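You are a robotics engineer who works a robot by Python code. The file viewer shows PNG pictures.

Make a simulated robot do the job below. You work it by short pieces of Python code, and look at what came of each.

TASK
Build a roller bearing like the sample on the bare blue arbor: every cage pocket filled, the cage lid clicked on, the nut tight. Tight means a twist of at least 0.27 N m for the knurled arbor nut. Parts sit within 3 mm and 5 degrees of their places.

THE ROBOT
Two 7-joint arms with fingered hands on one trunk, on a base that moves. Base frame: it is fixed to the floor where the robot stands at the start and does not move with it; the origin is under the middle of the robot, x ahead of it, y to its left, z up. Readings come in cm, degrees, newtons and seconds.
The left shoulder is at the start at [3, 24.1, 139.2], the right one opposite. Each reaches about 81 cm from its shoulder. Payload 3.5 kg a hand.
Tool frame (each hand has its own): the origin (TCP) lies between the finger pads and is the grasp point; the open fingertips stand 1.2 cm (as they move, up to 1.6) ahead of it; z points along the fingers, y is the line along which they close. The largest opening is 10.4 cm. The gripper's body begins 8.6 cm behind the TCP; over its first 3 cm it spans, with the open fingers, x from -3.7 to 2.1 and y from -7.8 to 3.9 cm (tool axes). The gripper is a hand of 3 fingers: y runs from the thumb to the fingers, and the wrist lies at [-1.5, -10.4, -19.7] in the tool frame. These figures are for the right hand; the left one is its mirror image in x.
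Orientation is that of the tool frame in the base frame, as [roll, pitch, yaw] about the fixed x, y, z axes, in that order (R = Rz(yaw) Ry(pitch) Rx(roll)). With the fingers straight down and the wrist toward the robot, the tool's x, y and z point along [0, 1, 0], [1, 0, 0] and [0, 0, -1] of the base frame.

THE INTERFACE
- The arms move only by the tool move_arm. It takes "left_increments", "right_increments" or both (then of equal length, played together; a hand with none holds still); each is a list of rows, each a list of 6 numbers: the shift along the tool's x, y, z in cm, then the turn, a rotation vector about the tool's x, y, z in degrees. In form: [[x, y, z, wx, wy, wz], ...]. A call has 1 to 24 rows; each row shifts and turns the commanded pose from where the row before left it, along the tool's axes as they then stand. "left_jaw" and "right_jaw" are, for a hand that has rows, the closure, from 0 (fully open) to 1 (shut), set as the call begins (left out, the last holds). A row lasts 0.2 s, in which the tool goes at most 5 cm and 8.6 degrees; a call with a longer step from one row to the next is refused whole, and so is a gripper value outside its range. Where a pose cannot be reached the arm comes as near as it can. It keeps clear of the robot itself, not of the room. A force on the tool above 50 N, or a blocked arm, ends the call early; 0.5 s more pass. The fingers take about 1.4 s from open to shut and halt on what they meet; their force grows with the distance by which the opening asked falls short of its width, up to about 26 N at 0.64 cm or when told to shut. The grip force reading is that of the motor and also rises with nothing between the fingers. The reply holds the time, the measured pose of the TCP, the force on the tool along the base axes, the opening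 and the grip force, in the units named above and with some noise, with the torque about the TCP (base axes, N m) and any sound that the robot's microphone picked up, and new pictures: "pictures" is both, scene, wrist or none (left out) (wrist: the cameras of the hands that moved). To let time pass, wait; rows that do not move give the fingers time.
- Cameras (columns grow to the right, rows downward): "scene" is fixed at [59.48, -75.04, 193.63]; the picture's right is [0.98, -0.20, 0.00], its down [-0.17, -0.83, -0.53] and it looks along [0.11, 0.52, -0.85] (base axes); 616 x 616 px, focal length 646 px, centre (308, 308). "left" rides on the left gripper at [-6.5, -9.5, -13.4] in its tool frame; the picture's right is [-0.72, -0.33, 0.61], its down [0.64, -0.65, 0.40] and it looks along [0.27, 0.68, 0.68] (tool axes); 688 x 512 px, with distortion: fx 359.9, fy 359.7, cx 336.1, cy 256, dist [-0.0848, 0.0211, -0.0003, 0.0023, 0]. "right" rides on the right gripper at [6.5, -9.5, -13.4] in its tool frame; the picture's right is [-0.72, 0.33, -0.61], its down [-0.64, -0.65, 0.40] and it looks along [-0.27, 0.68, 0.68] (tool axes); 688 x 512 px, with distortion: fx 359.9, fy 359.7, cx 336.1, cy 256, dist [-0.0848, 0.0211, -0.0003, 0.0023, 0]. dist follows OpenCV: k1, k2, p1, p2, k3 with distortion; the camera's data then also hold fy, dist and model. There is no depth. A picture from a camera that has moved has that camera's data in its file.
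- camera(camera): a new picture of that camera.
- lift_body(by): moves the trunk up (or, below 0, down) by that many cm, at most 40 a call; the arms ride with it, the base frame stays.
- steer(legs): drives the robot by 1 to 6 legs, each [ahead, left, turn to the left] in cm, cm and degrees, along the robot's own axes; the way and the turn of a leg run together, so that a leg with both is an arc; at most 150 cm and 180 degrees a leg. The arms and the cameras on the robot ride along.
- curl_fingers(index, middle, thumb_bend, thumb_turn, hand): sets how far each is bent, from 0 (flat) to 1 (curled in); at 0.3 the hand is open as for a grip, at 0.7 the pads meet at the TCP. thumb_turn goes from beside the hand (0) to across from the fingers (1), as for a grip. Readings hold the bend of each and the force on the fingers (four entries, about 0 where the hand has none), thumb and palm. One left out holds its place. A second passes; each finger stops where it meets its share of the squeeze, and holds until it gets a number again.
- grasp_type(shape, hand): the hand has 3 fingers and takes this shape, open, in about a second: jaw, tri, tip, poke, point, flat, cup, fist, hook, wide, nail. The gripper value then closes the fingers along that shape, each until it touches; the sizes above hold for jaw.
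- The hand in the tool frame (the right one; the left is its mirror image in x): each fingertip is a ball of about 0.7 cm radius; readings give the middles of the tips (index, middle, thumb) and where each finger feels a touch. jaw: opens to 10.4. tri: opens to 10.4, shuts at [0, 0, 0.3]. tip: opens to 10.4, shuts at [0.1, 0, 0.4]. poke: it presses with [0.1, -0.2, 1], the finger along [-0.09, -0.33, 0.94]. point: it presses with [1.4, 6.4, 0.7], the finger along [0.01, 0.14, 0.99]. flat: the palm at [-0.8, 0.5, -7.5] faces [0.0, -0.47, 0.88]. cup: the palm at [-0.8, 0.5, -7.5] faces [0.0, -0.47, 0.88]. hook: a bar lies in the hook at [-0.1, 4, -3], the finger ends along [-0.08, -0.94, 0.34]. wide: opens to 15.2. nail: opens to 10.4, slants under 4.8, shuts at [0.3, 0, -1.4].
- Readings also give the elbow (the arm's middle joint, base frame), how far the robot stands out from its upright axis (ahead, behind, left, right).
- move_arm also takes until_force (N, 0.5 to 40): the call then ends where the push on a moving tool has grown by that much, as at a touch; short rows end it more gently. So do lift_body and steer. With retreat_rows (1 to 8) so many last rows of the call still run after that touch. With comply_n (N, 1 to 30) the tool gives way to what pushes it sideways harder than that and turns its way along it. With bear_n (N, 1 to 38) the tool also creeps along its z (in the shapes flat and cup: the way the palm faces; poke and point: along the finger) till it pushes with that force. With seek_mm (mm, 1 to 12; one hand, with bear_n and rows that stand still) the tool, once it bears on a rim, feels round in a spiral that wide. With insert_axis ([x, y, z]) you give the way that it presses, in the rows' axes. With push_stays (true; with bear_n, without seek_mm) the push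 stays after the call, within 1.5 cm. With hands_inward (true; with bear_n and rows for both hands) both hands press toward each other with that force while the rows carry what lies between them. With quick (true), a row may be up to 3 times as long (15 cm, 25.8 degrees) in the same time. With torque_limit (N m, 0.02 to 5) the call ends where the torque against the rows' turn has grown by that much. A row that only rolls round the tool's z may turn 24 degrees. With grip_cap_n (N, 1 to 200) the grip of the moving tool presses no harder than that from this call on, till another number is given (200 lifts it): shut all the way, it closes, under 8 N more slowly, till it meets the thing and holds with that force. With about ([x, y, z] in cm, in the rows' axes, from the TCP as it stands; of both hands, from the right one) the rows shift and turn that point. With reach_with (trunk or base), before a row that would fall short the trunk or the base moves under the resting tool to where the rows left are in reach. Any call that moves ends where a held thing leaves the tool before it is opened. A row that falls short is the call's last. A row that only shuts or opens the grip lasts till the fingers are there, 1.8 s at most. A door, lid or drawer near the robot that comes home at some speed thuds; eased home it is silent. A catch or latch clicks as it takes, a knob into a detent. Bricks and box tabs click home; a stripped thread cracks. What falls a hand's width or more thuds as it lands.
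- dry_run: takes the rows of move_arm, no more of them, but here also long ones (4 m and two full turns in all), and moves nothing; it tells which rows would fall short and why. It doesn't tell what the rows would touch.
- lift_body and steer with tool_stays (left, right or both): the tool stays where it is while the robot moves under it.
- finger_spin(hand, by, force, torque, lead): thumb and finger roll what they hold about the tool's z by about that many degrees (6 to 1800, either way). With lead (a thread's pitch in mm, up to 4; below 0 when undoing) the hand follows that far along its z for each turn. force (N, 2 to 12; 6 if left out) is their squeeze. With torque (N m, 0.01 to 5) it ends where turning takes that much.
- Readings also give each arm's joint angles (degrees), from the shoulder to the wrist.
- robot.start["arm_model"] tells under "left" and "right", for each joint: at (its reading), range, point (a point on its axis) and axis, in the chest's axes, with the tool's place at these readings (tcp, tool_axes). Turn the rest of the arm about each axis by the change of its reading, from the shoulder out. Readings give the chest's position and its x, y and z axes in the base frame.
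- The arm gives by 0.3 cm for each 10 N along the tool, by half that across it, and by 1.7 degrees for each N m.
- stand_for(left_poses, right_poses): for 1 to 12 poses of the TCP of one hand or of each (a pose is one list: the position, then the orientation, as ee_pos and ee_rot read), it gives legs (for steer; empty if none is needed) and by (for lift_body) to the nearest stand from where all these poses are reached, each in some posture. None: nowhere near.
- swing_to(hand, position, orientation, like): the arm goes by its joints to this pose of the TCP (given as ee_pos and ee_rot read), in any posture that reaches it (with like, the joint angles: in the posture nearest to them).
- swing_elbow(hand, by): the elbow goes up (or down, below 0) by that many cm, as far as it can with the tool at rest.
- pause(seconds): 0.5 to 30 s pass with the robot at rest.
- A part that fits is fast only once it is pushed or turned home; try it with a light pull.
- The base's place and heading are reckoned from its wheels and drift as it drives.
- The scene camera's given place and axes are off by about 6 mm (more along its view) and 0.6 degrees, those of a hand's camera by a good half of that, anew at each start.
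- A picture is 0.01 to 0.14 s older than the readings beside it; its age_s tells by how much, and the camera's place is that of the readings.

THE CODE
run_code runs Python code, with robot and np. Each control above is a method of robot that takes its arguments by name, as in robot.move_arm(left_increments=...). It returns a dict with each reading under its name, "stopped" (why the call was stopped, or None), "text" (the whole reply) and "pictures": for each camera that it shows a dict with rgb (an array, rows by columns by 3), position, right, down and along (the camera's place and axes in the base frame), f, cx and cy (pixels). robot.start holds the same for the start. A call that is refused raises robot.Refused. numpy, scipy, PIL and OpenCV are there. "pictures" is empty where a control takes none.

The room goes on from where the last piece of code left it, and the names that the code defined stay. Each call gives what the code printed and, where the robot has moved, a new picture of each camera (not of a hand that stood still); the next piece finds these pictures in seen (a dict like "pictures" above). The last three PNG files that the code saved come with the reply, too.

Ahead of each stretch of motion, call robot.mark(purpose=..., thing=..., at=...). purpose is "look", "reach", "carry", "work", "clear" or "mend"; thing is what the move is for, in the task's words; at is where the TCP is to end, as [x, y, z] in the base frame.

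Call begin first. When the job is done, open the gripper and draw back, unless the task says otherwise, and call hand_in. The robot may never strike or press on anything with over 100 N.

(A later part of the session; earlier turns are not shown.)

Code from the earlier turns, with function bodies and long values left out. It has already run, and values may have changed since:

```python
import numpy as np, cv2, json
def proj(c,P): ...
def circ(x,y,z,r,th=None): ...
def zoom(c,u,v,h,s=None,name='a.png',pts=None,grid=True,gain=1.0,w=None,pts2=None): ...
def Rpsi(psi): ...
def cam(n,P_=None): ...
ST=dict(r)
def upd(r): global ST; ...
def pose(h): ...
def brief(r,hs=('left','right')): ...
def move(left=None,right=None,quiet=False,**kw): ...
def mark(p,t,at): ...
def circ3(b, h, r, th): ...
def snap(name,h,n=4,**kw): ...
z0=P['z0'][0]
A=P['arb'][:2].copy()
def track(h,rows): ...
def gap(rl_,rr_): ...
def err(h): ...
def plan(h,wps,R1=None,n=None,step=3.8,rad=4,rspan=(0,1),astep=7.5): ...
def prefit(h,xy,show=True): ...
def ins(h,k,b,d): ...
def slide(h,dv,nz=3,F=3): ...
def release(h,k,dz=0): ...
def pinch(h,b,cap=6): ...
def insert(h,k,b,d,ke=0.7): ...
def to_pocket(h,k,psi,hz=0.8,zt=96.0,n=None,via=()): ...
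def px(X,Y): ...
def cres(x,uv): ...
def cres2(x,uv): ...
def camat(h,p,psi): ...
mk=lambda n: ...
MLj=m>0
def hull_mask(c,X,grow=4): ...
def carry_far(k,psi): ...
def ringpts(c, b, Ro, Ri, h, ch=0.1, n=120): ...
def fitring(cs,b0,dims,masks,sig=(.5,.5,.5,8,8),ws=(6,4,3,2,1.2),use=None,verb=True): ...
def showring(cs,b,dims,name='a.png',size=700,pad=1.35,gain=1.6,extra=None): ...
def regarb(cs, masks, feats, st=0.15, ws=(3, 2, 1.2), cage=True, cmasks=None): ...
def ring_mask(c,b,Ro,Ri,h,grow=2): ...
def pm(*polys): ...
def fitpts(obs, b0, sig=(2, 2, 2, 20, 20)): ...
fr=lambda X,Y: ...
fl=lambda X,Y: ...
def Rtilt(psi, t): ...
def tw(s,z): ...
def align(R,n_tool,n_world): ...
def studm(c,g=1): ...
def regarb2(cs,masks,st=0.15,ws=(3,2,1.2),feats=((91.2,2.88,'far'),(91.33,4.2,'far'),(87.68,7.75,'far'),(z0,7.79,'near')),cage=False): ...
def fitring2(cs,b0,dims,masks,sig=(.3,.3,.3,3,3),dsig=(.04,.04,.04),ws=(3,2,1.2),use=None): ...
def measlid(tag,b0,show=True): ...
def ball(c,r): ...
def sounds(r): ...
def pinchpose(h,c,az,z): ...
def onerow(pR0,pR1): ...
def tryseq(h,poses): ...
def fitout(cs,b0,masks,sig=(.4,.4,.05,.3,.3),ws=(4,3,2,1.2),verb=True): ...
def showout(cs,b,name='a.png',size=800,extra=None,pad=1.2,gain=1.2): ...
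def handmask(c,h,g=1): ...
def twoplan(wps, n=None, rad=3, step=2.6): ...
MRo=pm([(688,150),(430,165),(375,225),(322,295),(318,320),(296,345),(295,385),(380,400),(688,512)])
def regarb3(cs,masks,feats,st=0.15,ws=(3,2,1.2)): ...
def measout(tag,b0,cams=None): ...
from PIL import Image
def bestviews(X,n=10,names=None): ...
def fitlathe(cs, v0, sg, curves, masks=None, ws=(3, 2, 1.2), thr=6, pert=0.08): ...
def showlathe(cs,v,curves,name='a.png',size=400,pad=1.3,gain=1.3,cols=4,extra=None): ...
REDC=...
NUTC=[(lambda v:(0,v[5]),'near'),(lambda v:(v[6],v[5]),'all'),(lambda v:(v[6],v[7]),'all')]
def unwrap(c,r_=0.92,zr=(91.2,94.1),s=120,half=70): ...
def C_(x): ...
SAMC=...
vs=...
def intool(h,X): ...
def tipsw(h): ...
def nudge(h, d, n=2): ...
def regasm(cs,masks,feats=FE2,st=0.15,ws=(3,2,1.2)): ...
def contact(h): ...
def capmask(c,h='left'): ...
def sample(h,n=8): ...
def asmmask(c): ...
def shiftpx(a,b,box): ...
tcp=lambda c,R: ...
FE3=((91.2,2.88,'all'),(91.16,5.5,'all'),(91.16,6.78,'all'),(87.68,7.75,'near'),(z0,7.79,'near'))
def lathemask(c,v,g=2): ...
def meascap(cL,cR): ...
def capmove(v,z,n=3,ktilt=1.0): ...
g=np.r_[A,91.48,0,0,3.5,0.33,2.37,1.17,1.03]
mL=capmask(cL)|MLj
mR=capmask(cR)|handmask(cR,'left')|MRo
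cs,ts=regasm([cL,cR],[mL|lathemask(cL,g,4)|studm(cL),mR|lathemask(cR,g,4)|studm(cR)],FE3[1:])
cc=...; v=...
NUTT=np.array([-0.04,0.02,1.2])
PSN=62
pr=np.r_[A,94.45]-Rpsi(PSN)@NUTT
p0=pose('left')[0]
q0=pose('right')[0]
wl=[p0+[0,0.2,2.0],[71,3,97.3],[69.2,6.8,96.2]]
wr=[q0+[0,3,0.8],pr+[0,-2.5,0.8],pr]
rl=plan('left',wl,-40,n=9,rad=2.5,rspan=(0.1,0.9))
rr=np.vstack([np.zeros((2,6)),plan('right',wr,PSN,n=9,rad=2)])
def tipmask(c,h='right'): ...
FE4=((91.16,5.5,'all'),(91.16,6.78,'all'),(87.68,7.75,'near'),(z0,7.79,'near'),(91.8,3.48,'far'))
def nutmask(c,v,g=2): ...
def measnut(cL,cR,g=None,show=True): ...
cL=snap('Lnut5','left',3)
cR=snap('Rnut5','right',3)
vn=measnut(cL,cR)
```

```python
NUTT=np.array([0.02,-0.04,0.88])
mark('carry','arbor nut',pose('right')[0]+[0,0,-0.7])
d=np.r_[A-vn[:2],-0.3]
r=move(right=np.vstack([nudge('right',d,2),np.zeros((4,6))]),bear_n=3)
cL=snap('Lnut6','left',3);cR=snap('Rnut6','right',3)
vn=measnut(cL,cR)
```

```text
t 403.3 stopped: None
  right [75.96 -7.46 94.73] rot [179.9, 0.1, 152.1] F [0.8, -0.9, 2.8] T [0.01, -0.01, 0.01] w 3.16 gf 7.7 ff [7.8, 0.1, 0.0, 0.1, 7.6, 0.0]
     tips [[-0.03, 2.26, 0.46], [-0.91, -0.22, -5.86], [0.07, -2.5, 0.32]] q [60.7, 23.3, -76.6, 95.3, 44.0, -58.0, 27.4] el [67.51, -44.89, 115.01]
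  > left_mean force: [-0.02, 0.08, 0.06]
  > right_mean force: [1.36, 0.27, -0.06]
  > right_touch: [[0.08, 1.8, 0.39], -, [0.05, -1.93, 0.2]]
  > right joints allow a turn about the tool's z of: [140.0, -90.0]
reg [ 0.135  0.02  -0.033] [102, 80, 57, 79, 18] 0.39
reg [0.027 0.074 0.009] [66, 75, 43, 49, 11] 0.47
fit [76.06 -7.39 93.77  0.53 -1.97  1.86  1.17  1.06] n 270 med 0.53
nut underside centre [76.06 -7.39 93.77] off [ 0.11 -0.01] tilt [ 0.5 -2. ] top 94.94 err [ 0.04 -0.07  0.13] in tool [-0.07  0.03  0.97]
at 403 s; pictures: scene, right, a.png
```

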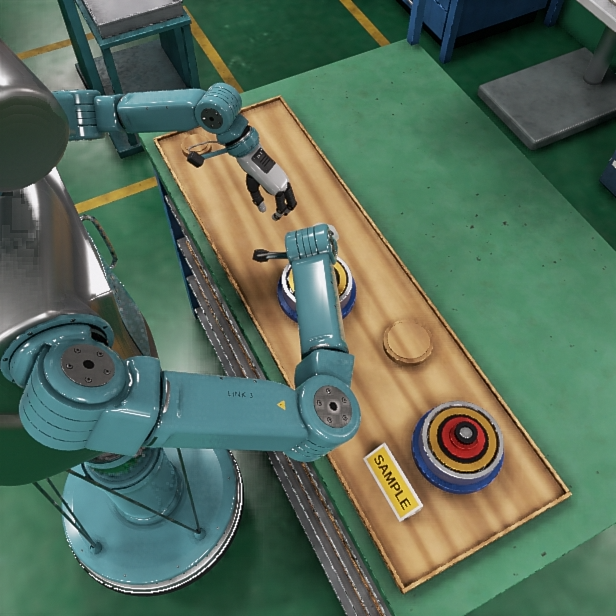

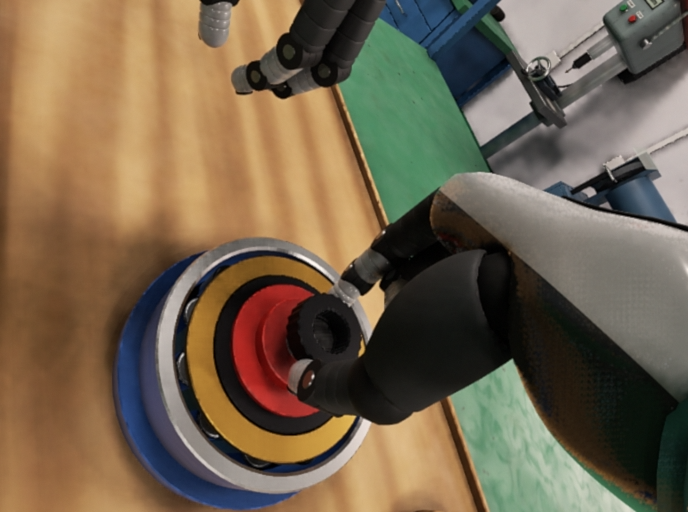

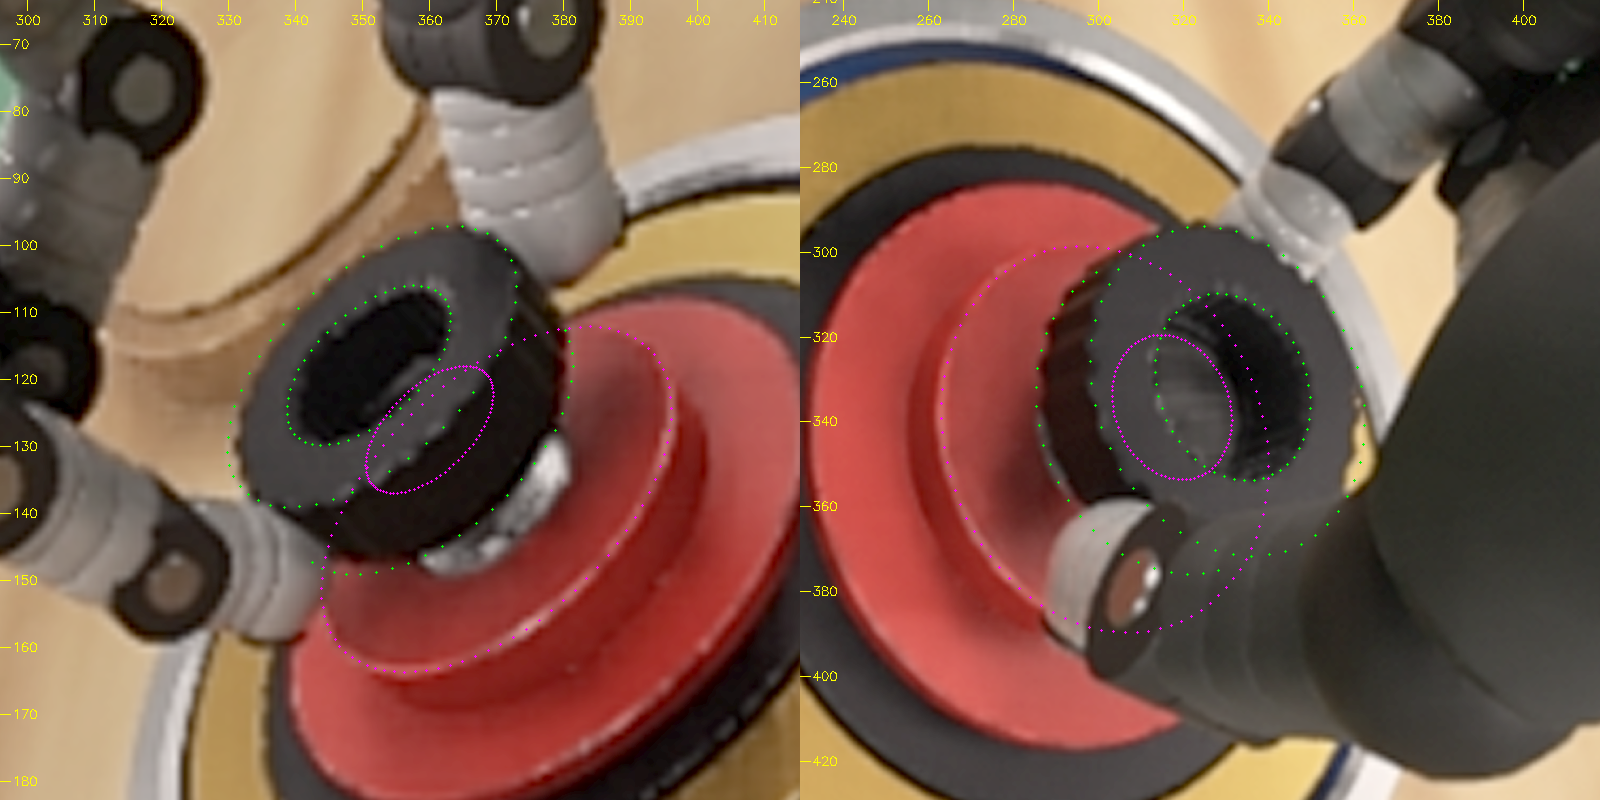

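```python
mark('work','arbor nut',pose('right')[0]+[0,0,-0.22])
r=upd(robot.finger_spin(hand='right',by=360,force=6,torque=0.15,lead=2.2));brief(r,('right',))
cL=snap('Lnut7','left',3);cR=snap('Rnut7','right',3)
vn=measnut(cL,cR,g=np.r_[A,93.6,0,0,1.86,1.18,1.06])
```

```text
t 423.8 stopped: None
  right [75.97 -7.37 94.34] rot [-180.0, 0.1, 152.1] F [0.6, 0.3, -0.9] T [0.01, -0.04, 0.01] w 3.86 gf 0.1 ff [0.1, 0.0, 0.0, 0.1, 0.0, 0.1]
     tips [[0.66, 2.74, 0.39], [-0.98, -0.3, -5.17], [-0.7, -2.83, 0.26]] q [60.4, 23.3, -76.8, 95.0, 43.8, -57.7, 27.4] el [67.27, -44.61, 115.0]
  > fingers rolled: 357.0
  > strokes: 10
reg [ 0.143  0.009 -0.05 ] [98, 76, 54, 80, 10] 0.37
reg [ 0.016  0.083 -0.107] [83, 59, 50, 52, 10] 0.47
fit [75.95 -7.39 93.5  -0.07 -0.21  1.86  1.16  1.04] n 293 med 0.46
nut underside centre [75.95 -7.39 93.5 ] off [-0.   -0.01] tilt [-0.1 -0.2] top 94.67 err [ 0.1   0.01 -0.01] in tool [-0.01 -0.11  0.73]
at 424 s; pictures: scene, right, a.png
```

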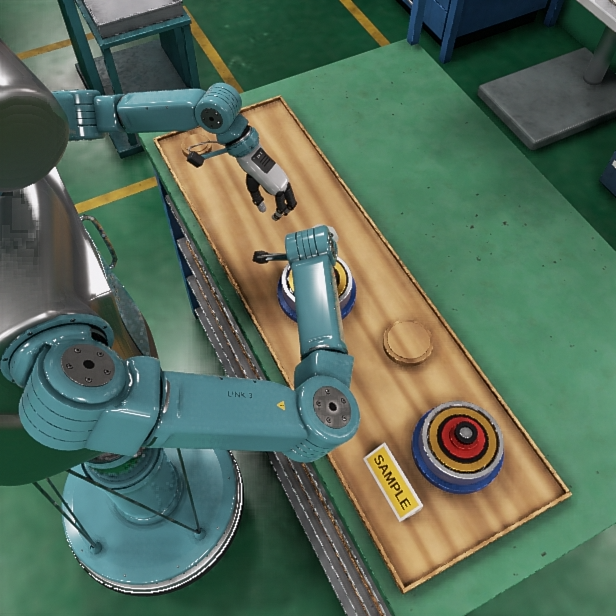

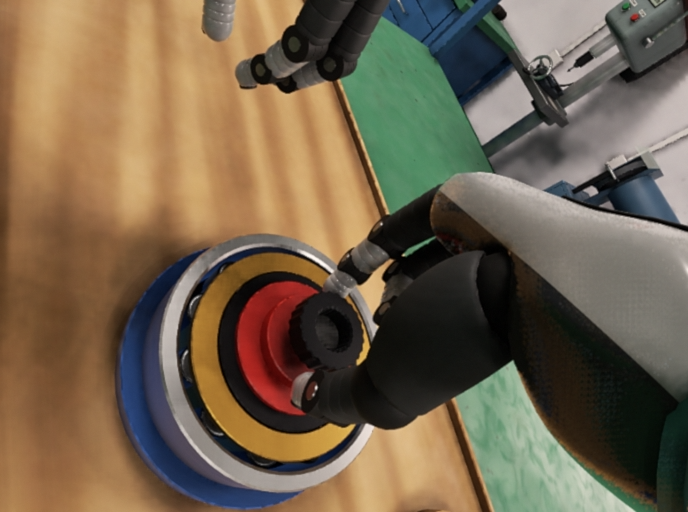

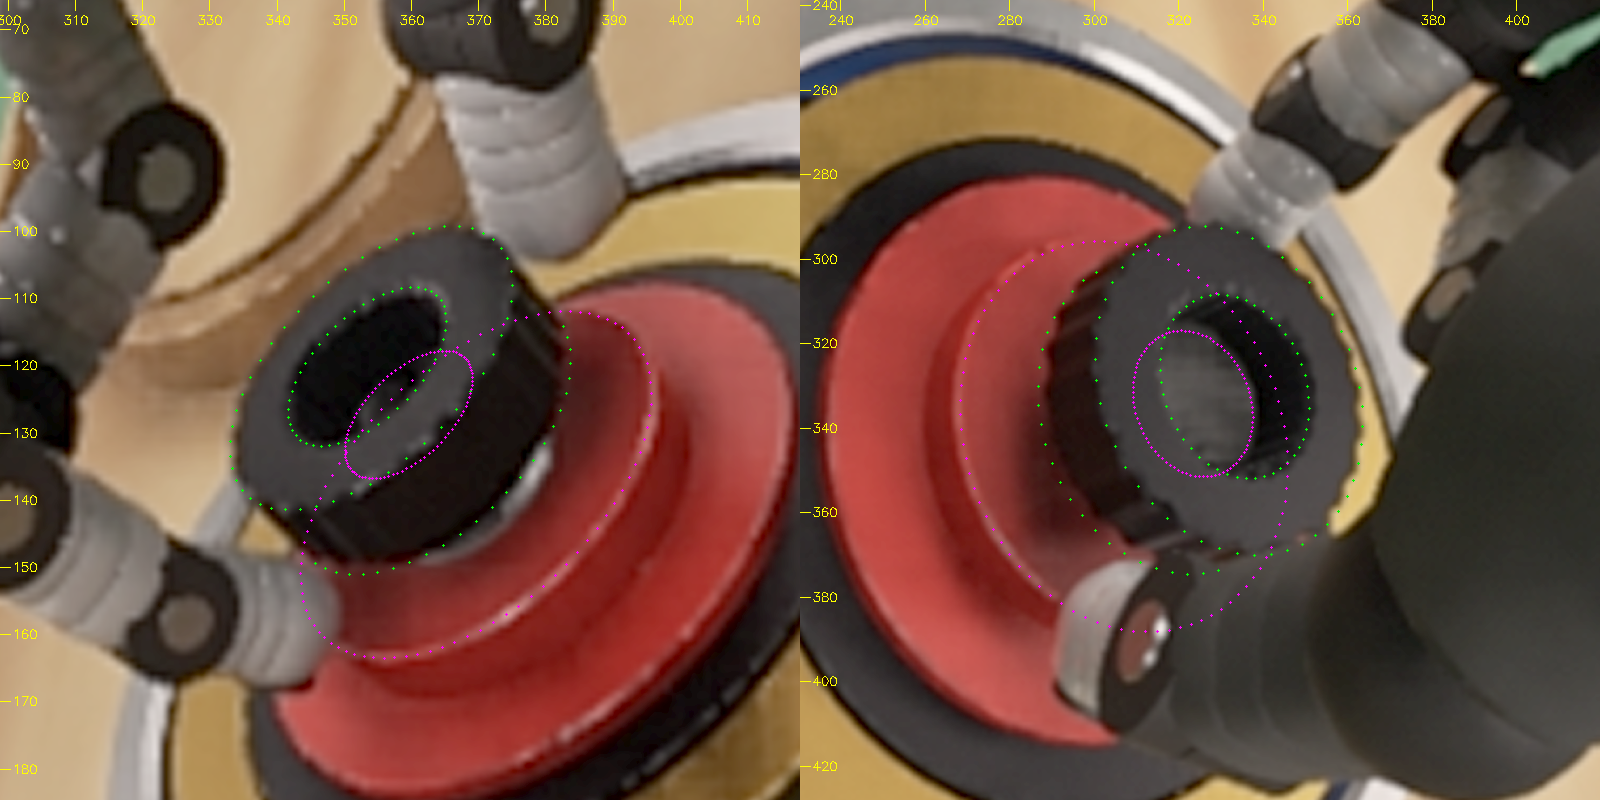

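```python
mark('work','arbor nut',pose('right')[0]+[0,0,-0.3])
r=upd(robot.finger_spin(hand='right',by=900,force=8,torque=0.15,lead=1.5));brief(r,('right',))
cL=snap('Lnut8','left',3);cR=snap('Rnut8','right',3)
vn=measnut(cL,cR,g=np.r_[A,93.1,0,0,1.86,1.17,1.05])
```

```text
t 464.1 stopped: the twist at the wrist rose to the torque asked for
  right [75.9  -7.31 94.05] rot [-180.0, 0.1, 152.1] F [0.0, 0.6, 0.2] T [-0.01, 0.03, 0.0] w 4.31 gf 0.0 ff [0.0, 0.1, 0.0, 0.1, 0.0, 0.0]
     tips [[0.01, 2.95, 0.35], [-0.98, -0.3, -5.17], [-0.01, -2.9, 0.24]] q [60.1, 23.2, -76.9, 94.6, 43.5, -57.3, 27.3] el [67.44, -44.93, 115.03]
  > left_mean force: [-0.12, -0.13, -0.13]
  > right_mean force: [-0.17, -0.19, 0.09]
  > fingers rolled: 777.0
  > strokes: 19
  > stopped: the twist at the wrist rose to the torque asked for
reg [ 0.149  0.019 -0.033] [90, 84, 54, 80, 8] 0.37
reg [ 0.12   0.047 -0.073] [86, 66, 50, 49, 12] 0.49
fit [75.98 -7.38 92.96  0.02 -0.79  1.85  1.16  1.06] n 275 med 0.46
nut underside centre [75.98 -7.38 92.96] off [ 0.03 -0.  ] tilt [ 0.  -0.8] top 94.11 err [0.03 0.07 0.03] in tool [-0.02 -0.12  1.02]
at 464 s; pictures: scene, right, a.png
```

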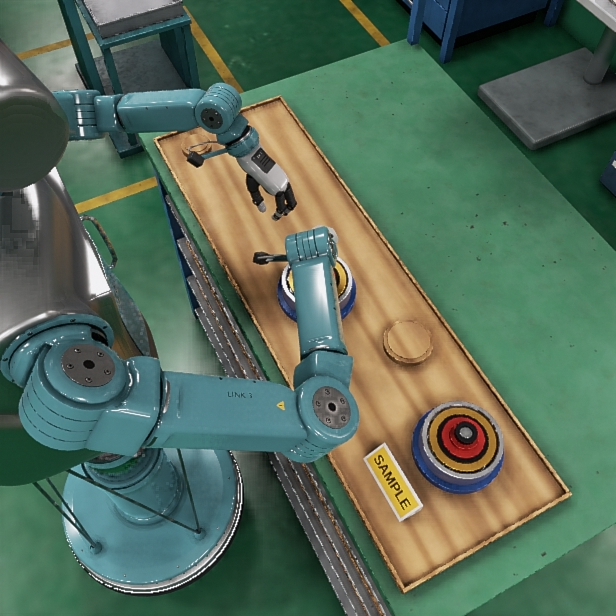

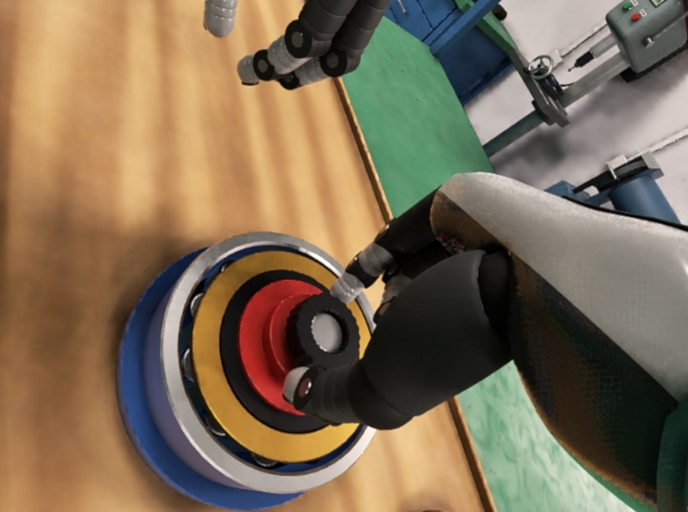

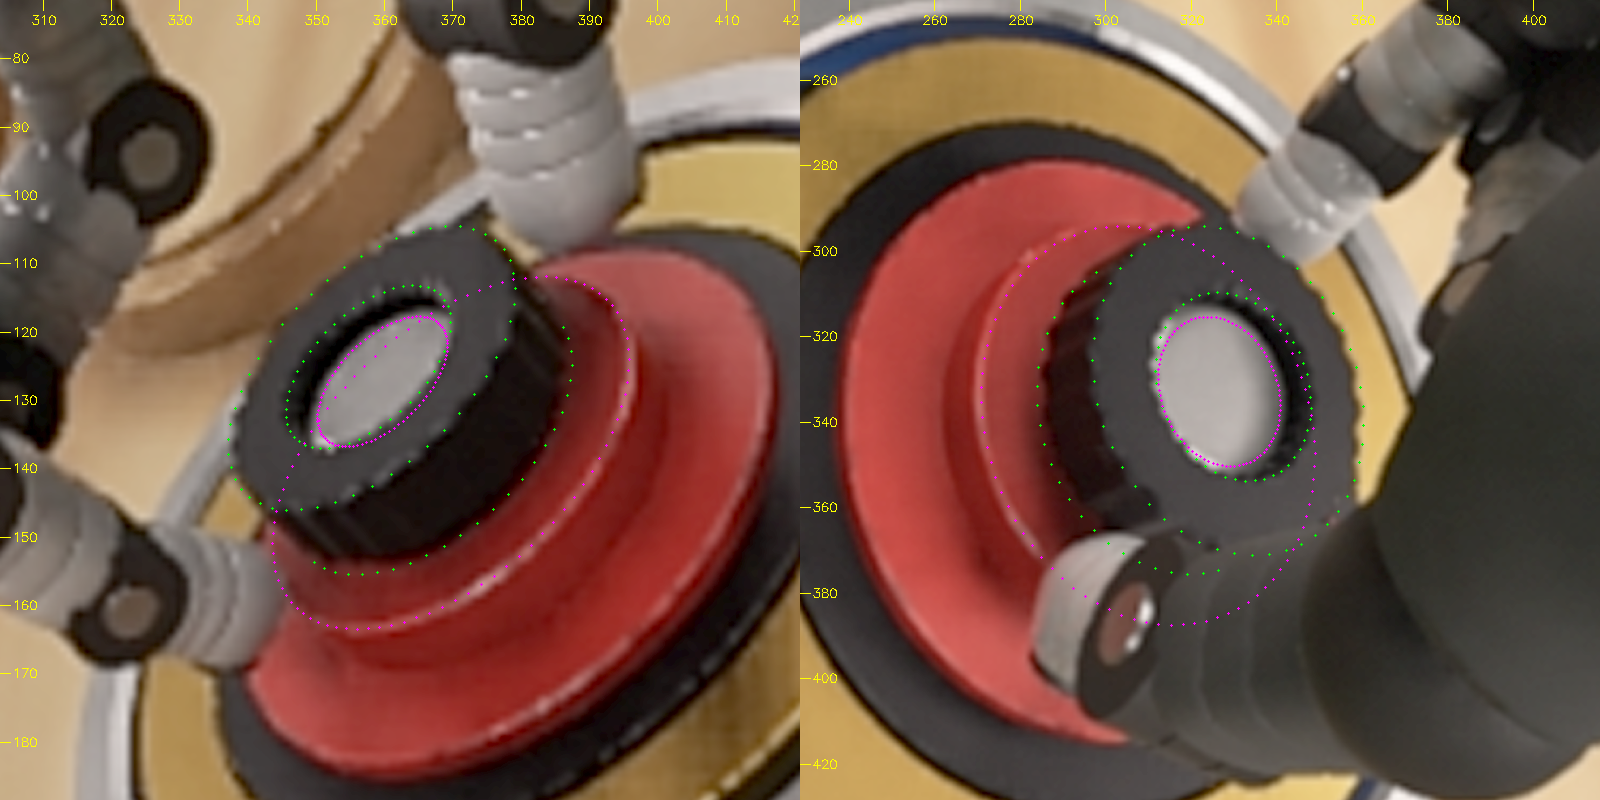

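```python
mark('work','arbor nut',pose('right')[0])
r=move(right=np.zeros((3,6)),right_jaw=1.0,grip_cap_n=200)
cR0=snap('Rnut9','right',2);cL0=snap('Lnut9','left',2)
rows=np.tile([0,0,0,0,0,3.0],(20,1))
r=move(right=rows,about=[0,-0.1,0],torque_limit=0.34)
cL=snap('Lnut10','left',2);cR=snap('Rnut10','right',2)
```

```text
t 465.8 stopped: None
  right [76.12 -7.49 94.14] rot [-179.8, 0.1, 151.7] F [3.6, -2.6, 0.3] T [0.02, 0.02, -0.22] w 3.24 gf 25.9 ff [23.4, 0.0, 0.1, 0.0, 24.0, 0.0]
     tips [[0.55, 2.23, 0.45], [-0.86, -0.42, -5.59], [0.12, -2.32, 0.34]] q [60.0, 23.3, -76.8, 94.6, 43.2, -57.5, 27.6] el [67.25, -44.86, 114.8]
  > left_mean force: [-0.13, 0.21, 0.23]
  > right_mean force: [1.13, -0.89, 0.1]
  > right_touch: [[0.64, 1.96, 0.33], -, [0.07, -1.93, 0.41]]
  > right joints allow a turn about the tool's z of: [140.0, -90.0]
t 467.9 stopped: stopped in row 7 (right hand): the torque grew by the amount asked; the commanded pose is now the measured one
  right [76.19 -7.78 94.02] rot [180.0, 0.5, 134.0] F [3.0, -4.2, 1.6] T [-0.03, 0.01, 0.38] w 2.9 gf 25.8 ff [21.9, 0.0, 0.0, 0.0, 25.5, 0.0]
     tips [[-0.09, 2.23, 0.34], [-1.01, -0.29, -5.95], [0.3, -2.48, 0.25]] q [56.3, 20.2, -74.4, 97.6, 28.6, -69.1, 47.8] el [66.13, -43.71, 113.02]
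  > right_touch: [[0.03, 1.76, 0.29], -, [0.42, -1.82, 0.32]]
  > right joints allow a turn about the tool's z of: [120.0, -110.0]
  > stopped in row 7 (right hand): the torque grew by the amount asked; the commanded pose is now the measured one
at 468 s; pictures: scene, right
```

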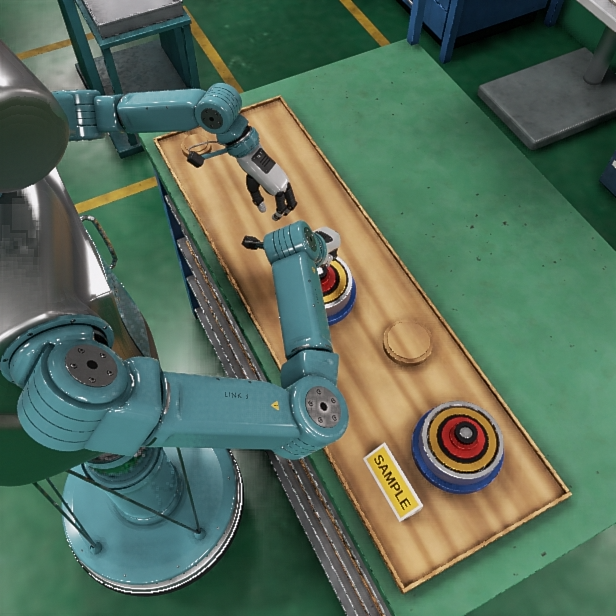

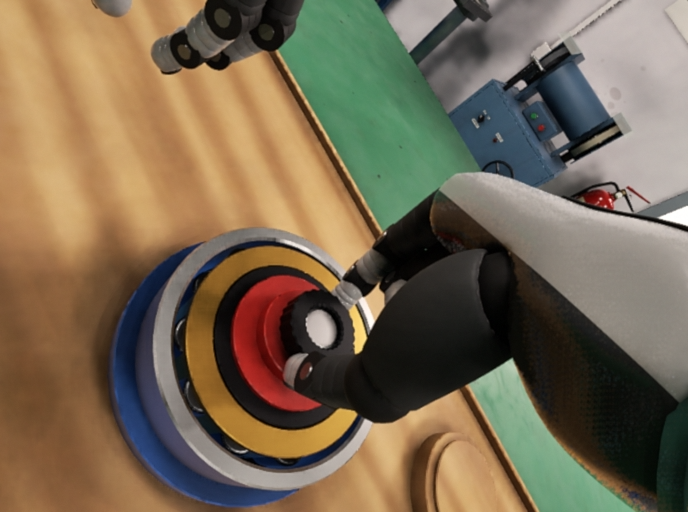

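```python
for i in range(2):
    r=upd(robot.pause(seconds=0.5));print(r['time_s'],r['right_ft_torque'],r['right_mean force'],r['right_ee_rot'],sounds(r))
def topview(c,z,R_=2.6,s=130,ctr=A):
    xx,yy=np.meshgrid(np.arange(-R_,R_,1/s),np.arange(R_,-R_,-1/s))
    X=np.stack([ctr[0]+xx.ravel(),ctr[1]+yy.ravel(),np.full(xx.size,z)],1);uv=proj(c,X).astype(np.float32).reshape(xx.shape+(2,))
    im=cv2.remap(c['rgb'],uv[...,0],uv[...,1],cv2.INTER_CUBIC);return (255*(im/255.)**(1/1.6)).astype(np.uint8)
Image.fromarray(np.vstack([np.hstack([topview(cam(n),94.12,s=90) for n in ns]) for ns in (('Lnut8','Lnut9','Lnut10'),('Rnut8','Rnut9','Rnut10'))])).save('a.png')
Image.fromarray(np.hstack([topview(cam(n),90.6,R_=8.5,s=30) for n in ('Rnut8','Rnut9','Rnut10')])).save('b.png')
```

```text
468.4 [-0.01, 0.02, 0.29] [2.53, -4.34, 1.12] [180.0, 0.5, 134.0] []
468.9 [0.0, 0.03, 0.29] [1.73, -4.36, 1.21] [180.0, 0.5, 133.9] []
at 469 s; pictures: scene, a.png, b.png
```

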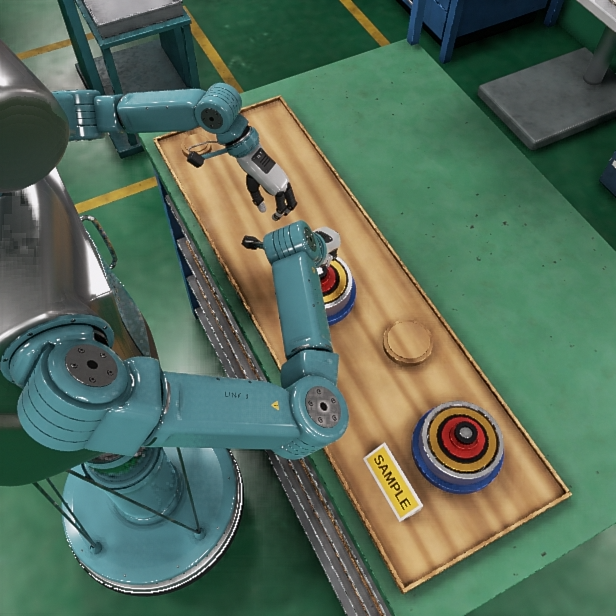

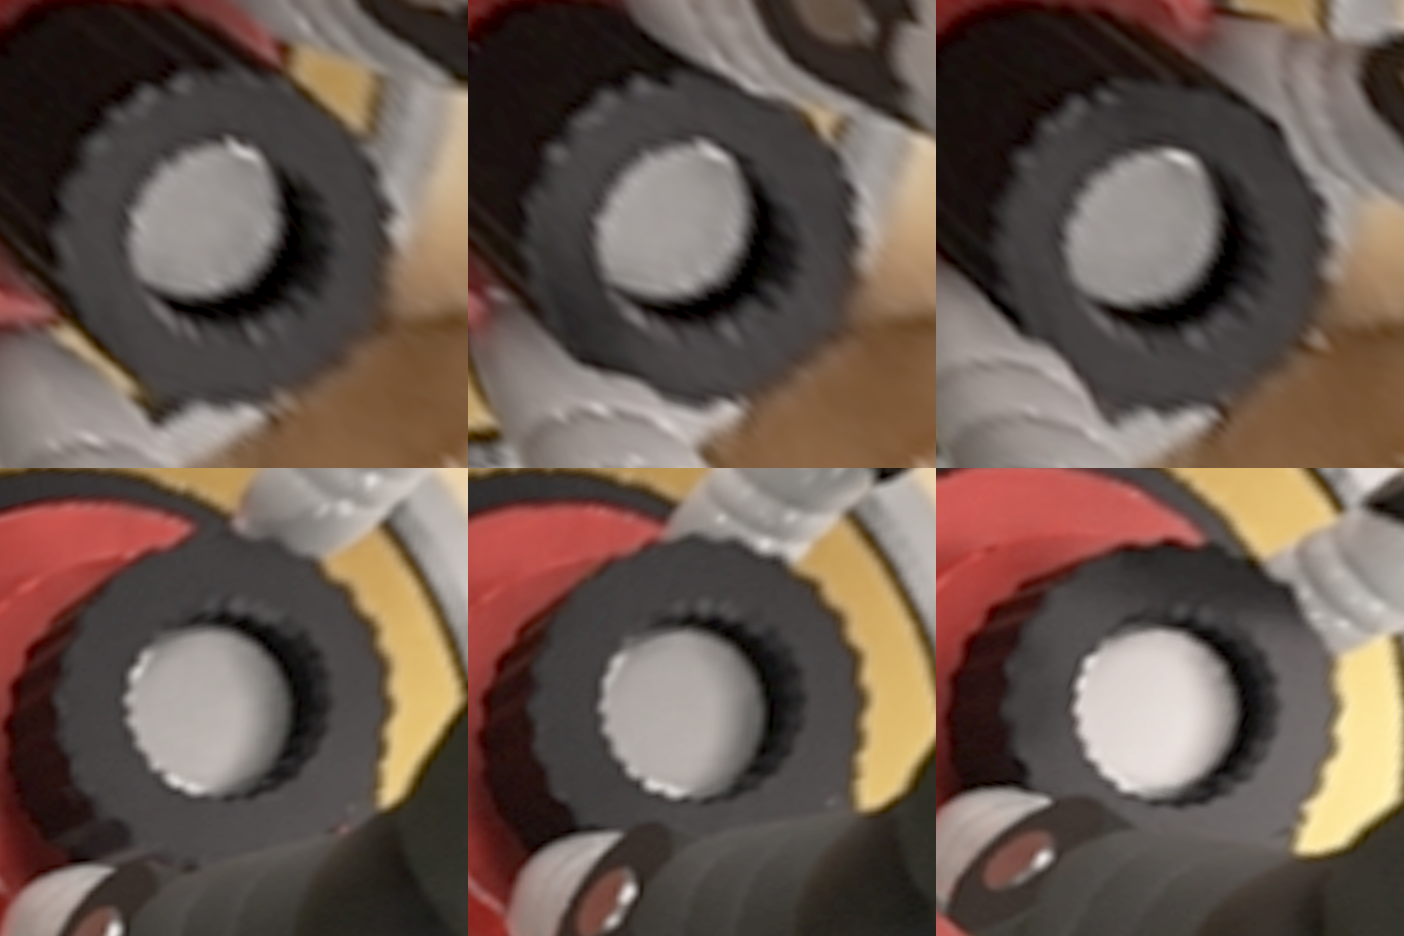

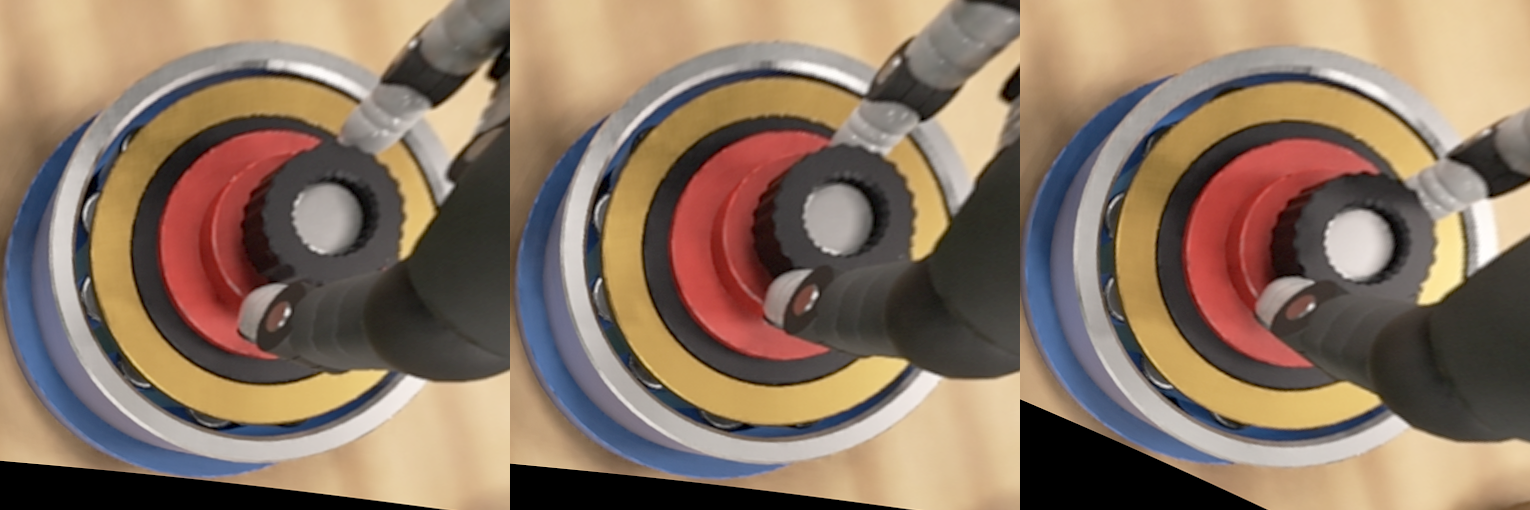

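```python
ax=intool('right',np.r_[A,94.0]);print(ax)
mark('work','arbor nut',pose('right')[0])
r=move(right=np.tile([0,0,0,0,0,1.5],(14,1)),about=[0.6*ax[0],0.6*ax[1],0],torque_limit=0.13)
print(sounds(r))
r=upd(robot.pause(seconds=0.5));print(r['time_s'],r['right_ft_torque'],r['right_mean force'],r['right_ee_rot'],sounds(r))
cL=snap('Lnut11','left',2);cR=snap('Rnut11','right',2)
Image.fromarray(np.hstack([topview(cam(n),94.12,s=90) for n in ('Rnut9','Rnut10','Rnut11')])).save('a.png')
```

```text
[0.434 0.111 0.016]
t 474.2 stopped: None
  right [76.09 -7.6  94.11] rot [179.8, 0.5, 113.2] F [-0.8, -5.9, 0.2] T [-0.02, -0.02, 0.4] w 2.9 gf 25.2 ff [22.7, 0.0, 0.0, 0.1, 27.0, 0.0]
     tips [[0.08, 2.22, 0.48], [-1.01, -0.29, -5.95], [0.05, -2.28, 0.24]] q [52.9, 14.2, -72.3, 96.9, 17.1, -84.2, 66.3] el [64.83, -41.02, 111.07]
  > right_touch: [[0.19, 1.95, 0.42], -, [0.06, -1.91, 0.29]]
  > right joints allow a turn about the tool's z of: [60.0, -130.0]
[]
474.7 [0.02, -0.03, 0.37] [0.62, -5.46, 0.07] [179.8, 0.5, 113.2] []
at 475 s; pictures: scene, right, a.png
```

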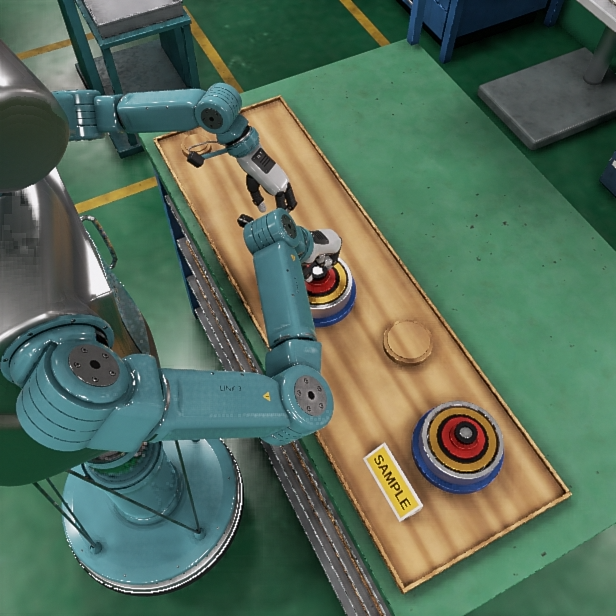

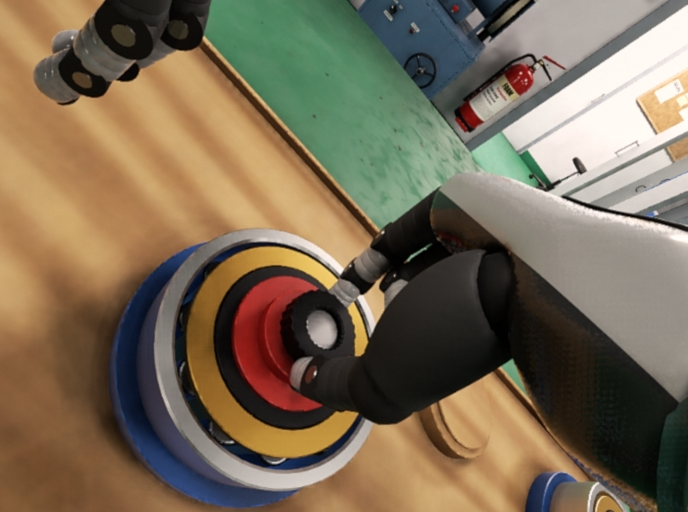

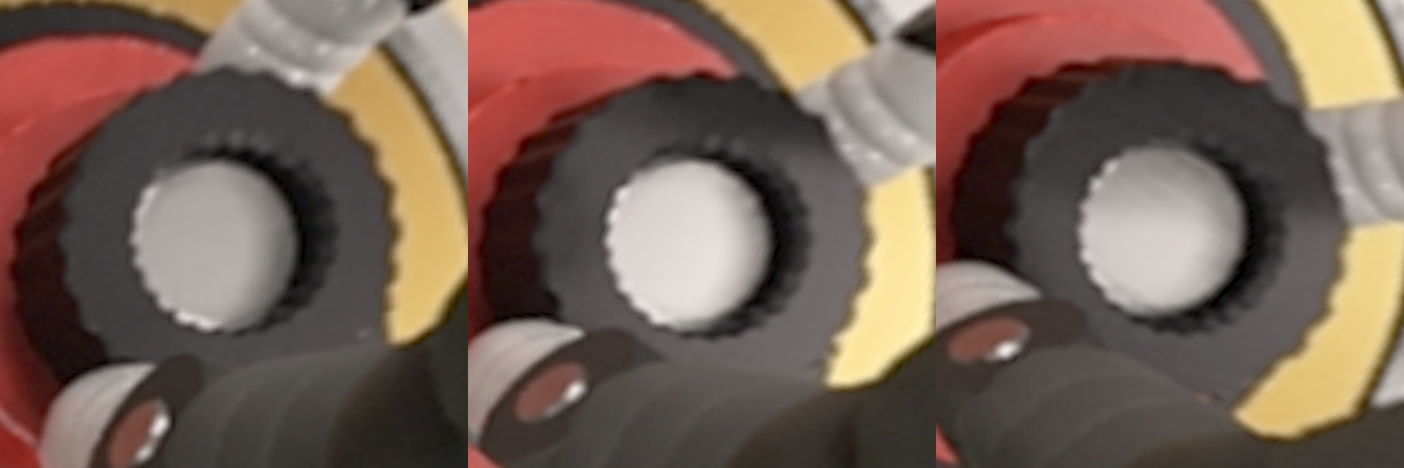

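```python
q0=pose('right')[0];p0=pose('left')[0]
pr=np.array([73.5,-25.0,100.0]);pl=np.array([66.5,11.0,100.0])
rr=np.vstack([np.zeros((2,6)),plan('right',[q0+[0,0,5.0],pr],60,n=11,rad=3,rspan=(0.2,0.95))])
rl=np.vstack([np.zeros((2,6)),plan('left',[pl],-42,n=8),np.zeros((3,6))])
print(gap(rl,rr));print(np.round([p for p,R in track('right',rr)],1))
dr=robot.dry_run(left_increments=rl.tolist(),right_increments=rr.tolist())['text'][:60];print(dr)
if dr.startswith('every row') and gap(rl,rr).min()>1.5:
    mark('clear','arbor nut',pr)
    r=move(left=rl,right=rr,right_jaw=0.2,left_jaw=0.2)
    cL=snap('Lend','left',4);cR=snap('Rend','right',4)
```

```text
[ 6.2  6.2  6.5  7.1  9.2 12.7 15.5 18.5 21.2 23.5 25.6 26.9 27.4]
[[ 76.1  -7.6  94.1]
 [ 76.1  -7.6  94.1]
 [ 76.1  -7.6  94.8]
 [ 76.2  -7.7  96.5]
 [ 76.2  -8.6  98.7]
 [ 75.9 -10.9  99.4]
 [ 75.5 -13.3  99.5]
 [ 75.2 -15.8  99.7]
 [ 74.9 -18.2  99.8]
 [ 74.5 -20.7  99.9]
 [ 74.2 -23.1 100. ]
 [ 74.  -24.6 100.1]
 [ 73.9 -25.2 100.2]]
every row is in reach
left fingertips at the last pose, as n
t 479.6 stopped: None
  left [ 66.44  11.06 100.15] rot [-179.9, 0.1, 48.1] F [-0.3, -0.1, -0.8] T [0.01, -0.01, -0.01] w 8.26 gf 0.1 ff [0.0, 0.0, 0.0, 0.1, 0.0, 0.0]
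     tips [[-0.56, 4.79, 0.38], [1.07, 4.84, 0.35], [-0.04, -5.05, 0.21]] q [35.5, 47.2, -33.0, 110.5, 70.4, -72.5, -19.9] el [33.54, 26.87, 112.87]
  right [ 73.54 -25.11 100.13] rot [179.8, -0.2, 150.1] F [-0.7, 0.2, 0.0] T [0.03, -0.01, 0.0] w 8.12 gf 0.1 ff [0.1, 0.0, 0.0, 0.0, 0.1, 0.0]
     tips [[0.01, 4.79, 0.49], [-0.96, -0.36, -4.7], [0.02, -5.04, 0.32]] q [51.9, 58.0, -63.8, 126.8, 53.3, -59.3, 23.5] el [62.28, -61.8, 118.91]
  > left joints allow a turn about the tool's z of: [170.0, -90.0]
  > right joints allow a turn about the tool's z of: [70.0, -200.0]
at 480 s; pictures: scene, right, left
```

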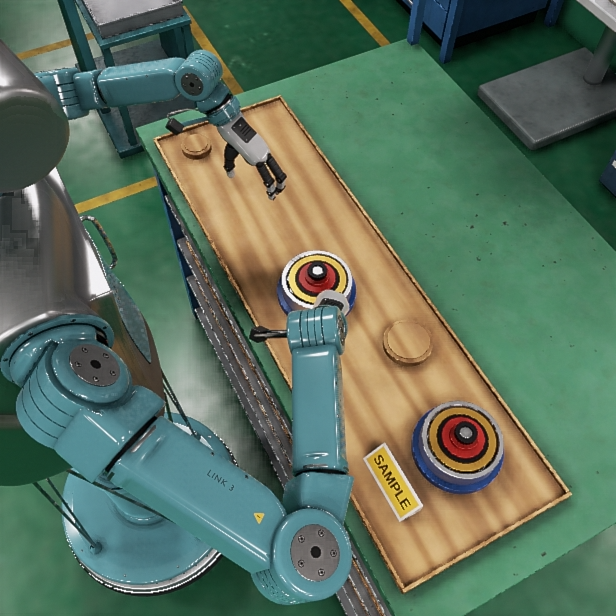

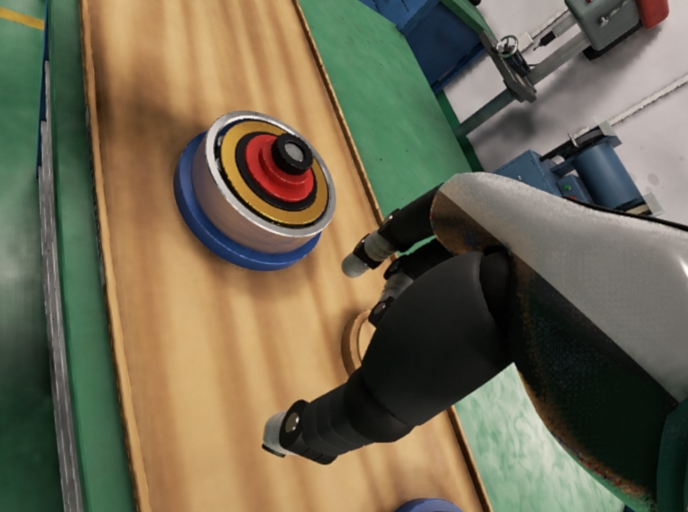

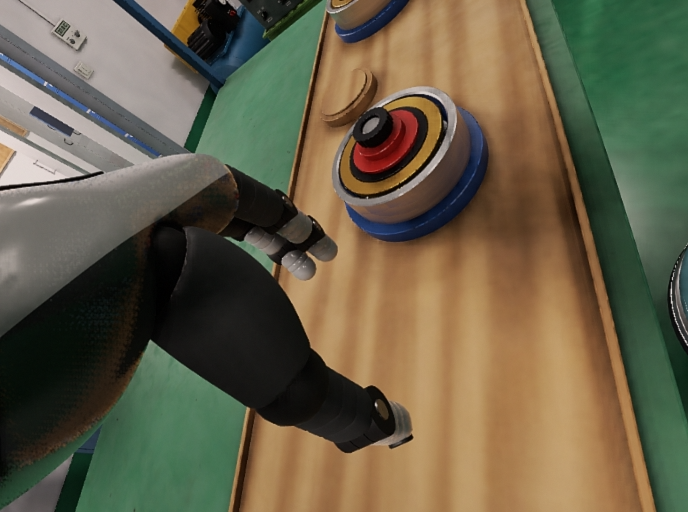

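```python
va,csa=fitlathe([cL,cR],[*A,0,0,0,91.15,91.15,91.2,91.8,92.68,93.0,94.2],[.3,.3,.01,.01,.01]+[.3]*7,SAMC,ws=(3,2,1.2),thr=5,pert=0.1)
for nme,a_,b_ in zip(['outer ring top','lid top','black ring edge','cap flange top','cap boss top','nut knurl bottom','nut top'],va[5:],vs[5:]): print('%-18s built %.2f sample %.2f'%(nme,a_,b_))
ims=[]
for c in csa:
    X=np.array([[*va[:2],90.5]]);uv=proj(c,X)[0];d=np.linalg.norm(X[0]-c['position']);h=360*9/d
    ims.append(zoom(c,uv[0],uv[1],h,s=750/(2*h),name=None,gain=1.3)[:750,:750])
Image.fromarray(np.hstack(ims)).save('a.png')
cS=snap('Send','scene',4)
ims=[]
for ctr in (A,vs[:2]):
    uv=proj(cS,np.array([[*ctr,90.5]]))[0];d=np.linalg.norm(np.r_[ctr,90.5]-cS['position']);h=646*9.5/d
    ims.append(zoom(cS,uv[0],uv[1],h,s=700/(2*h),name=None,gain=1.2)[:700,:700])
Image.fromarray(np.hstack(ims)).save('b.png')
```

```text
fit [75.92 -7.4  -0.   -0.    0.   91.06 91.14 91.11 91.72 92.53 92.99 94.13] n 1020 med 0.36
outer ring top     built 91.06 sample 91.12
lid top            built 91.14 sample 91.15
black ring edge    built 91.11 sample 91.15
cap flange top     built 91.72 sample 91.82
cap boss top       built 92.53 sample 92.69
nut knurl bottom   built 92.99 sample 92.87
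nut top            built 94.13 sample 94.26
at 480 s; pictures: a.png, b.png
```

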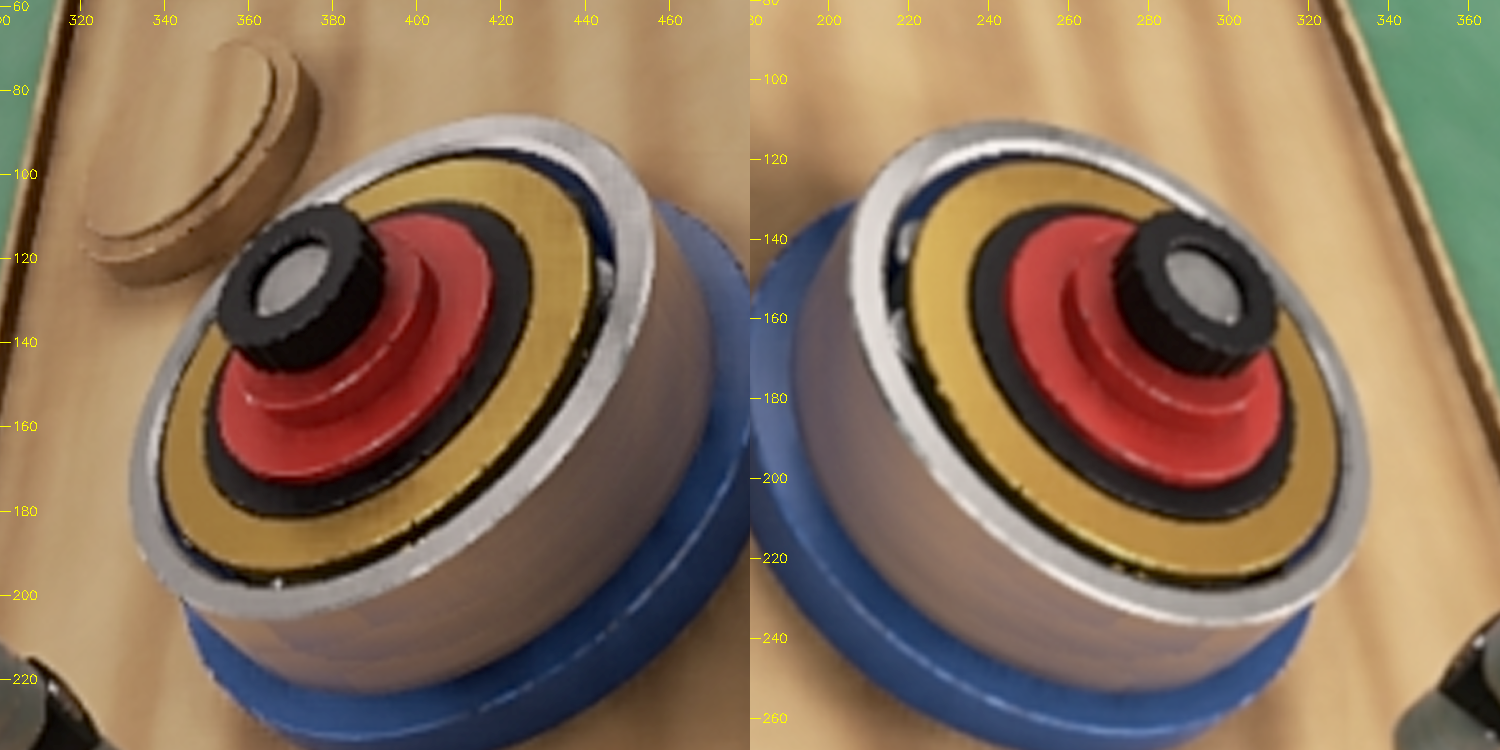

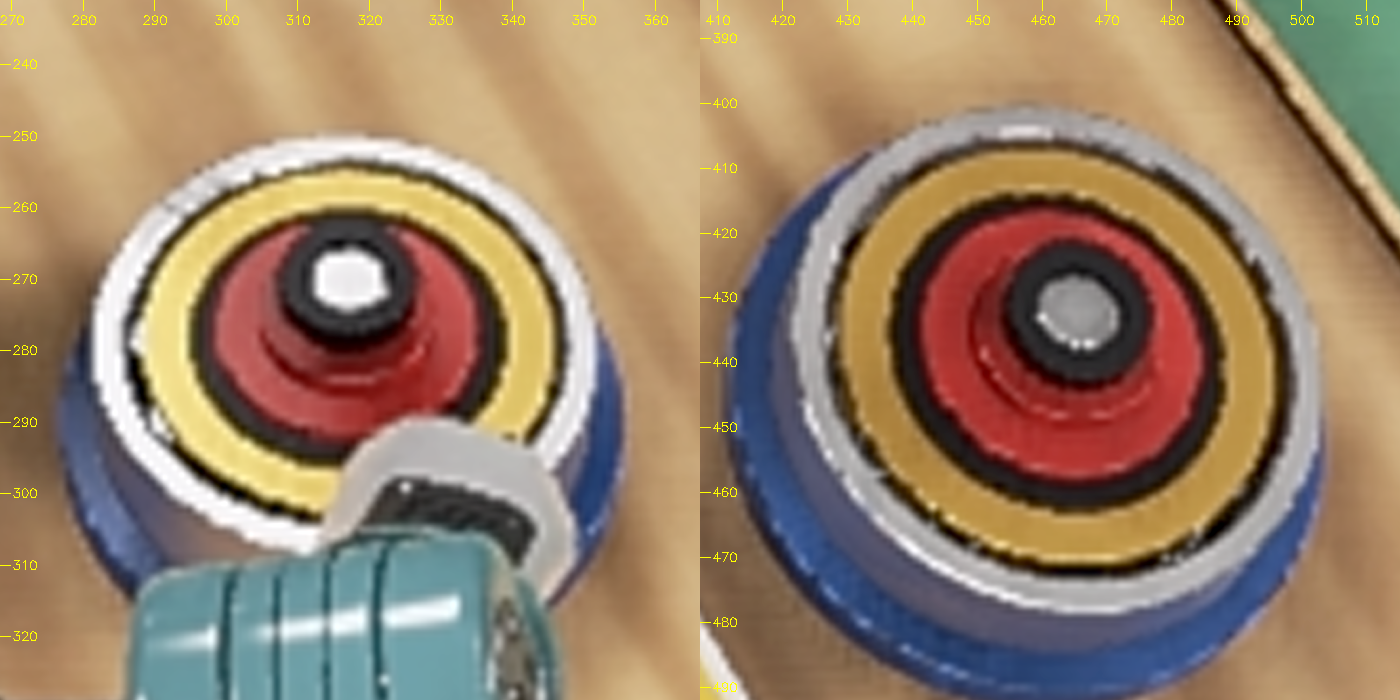

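Request:
hand_in()

```text
Handed in.
```

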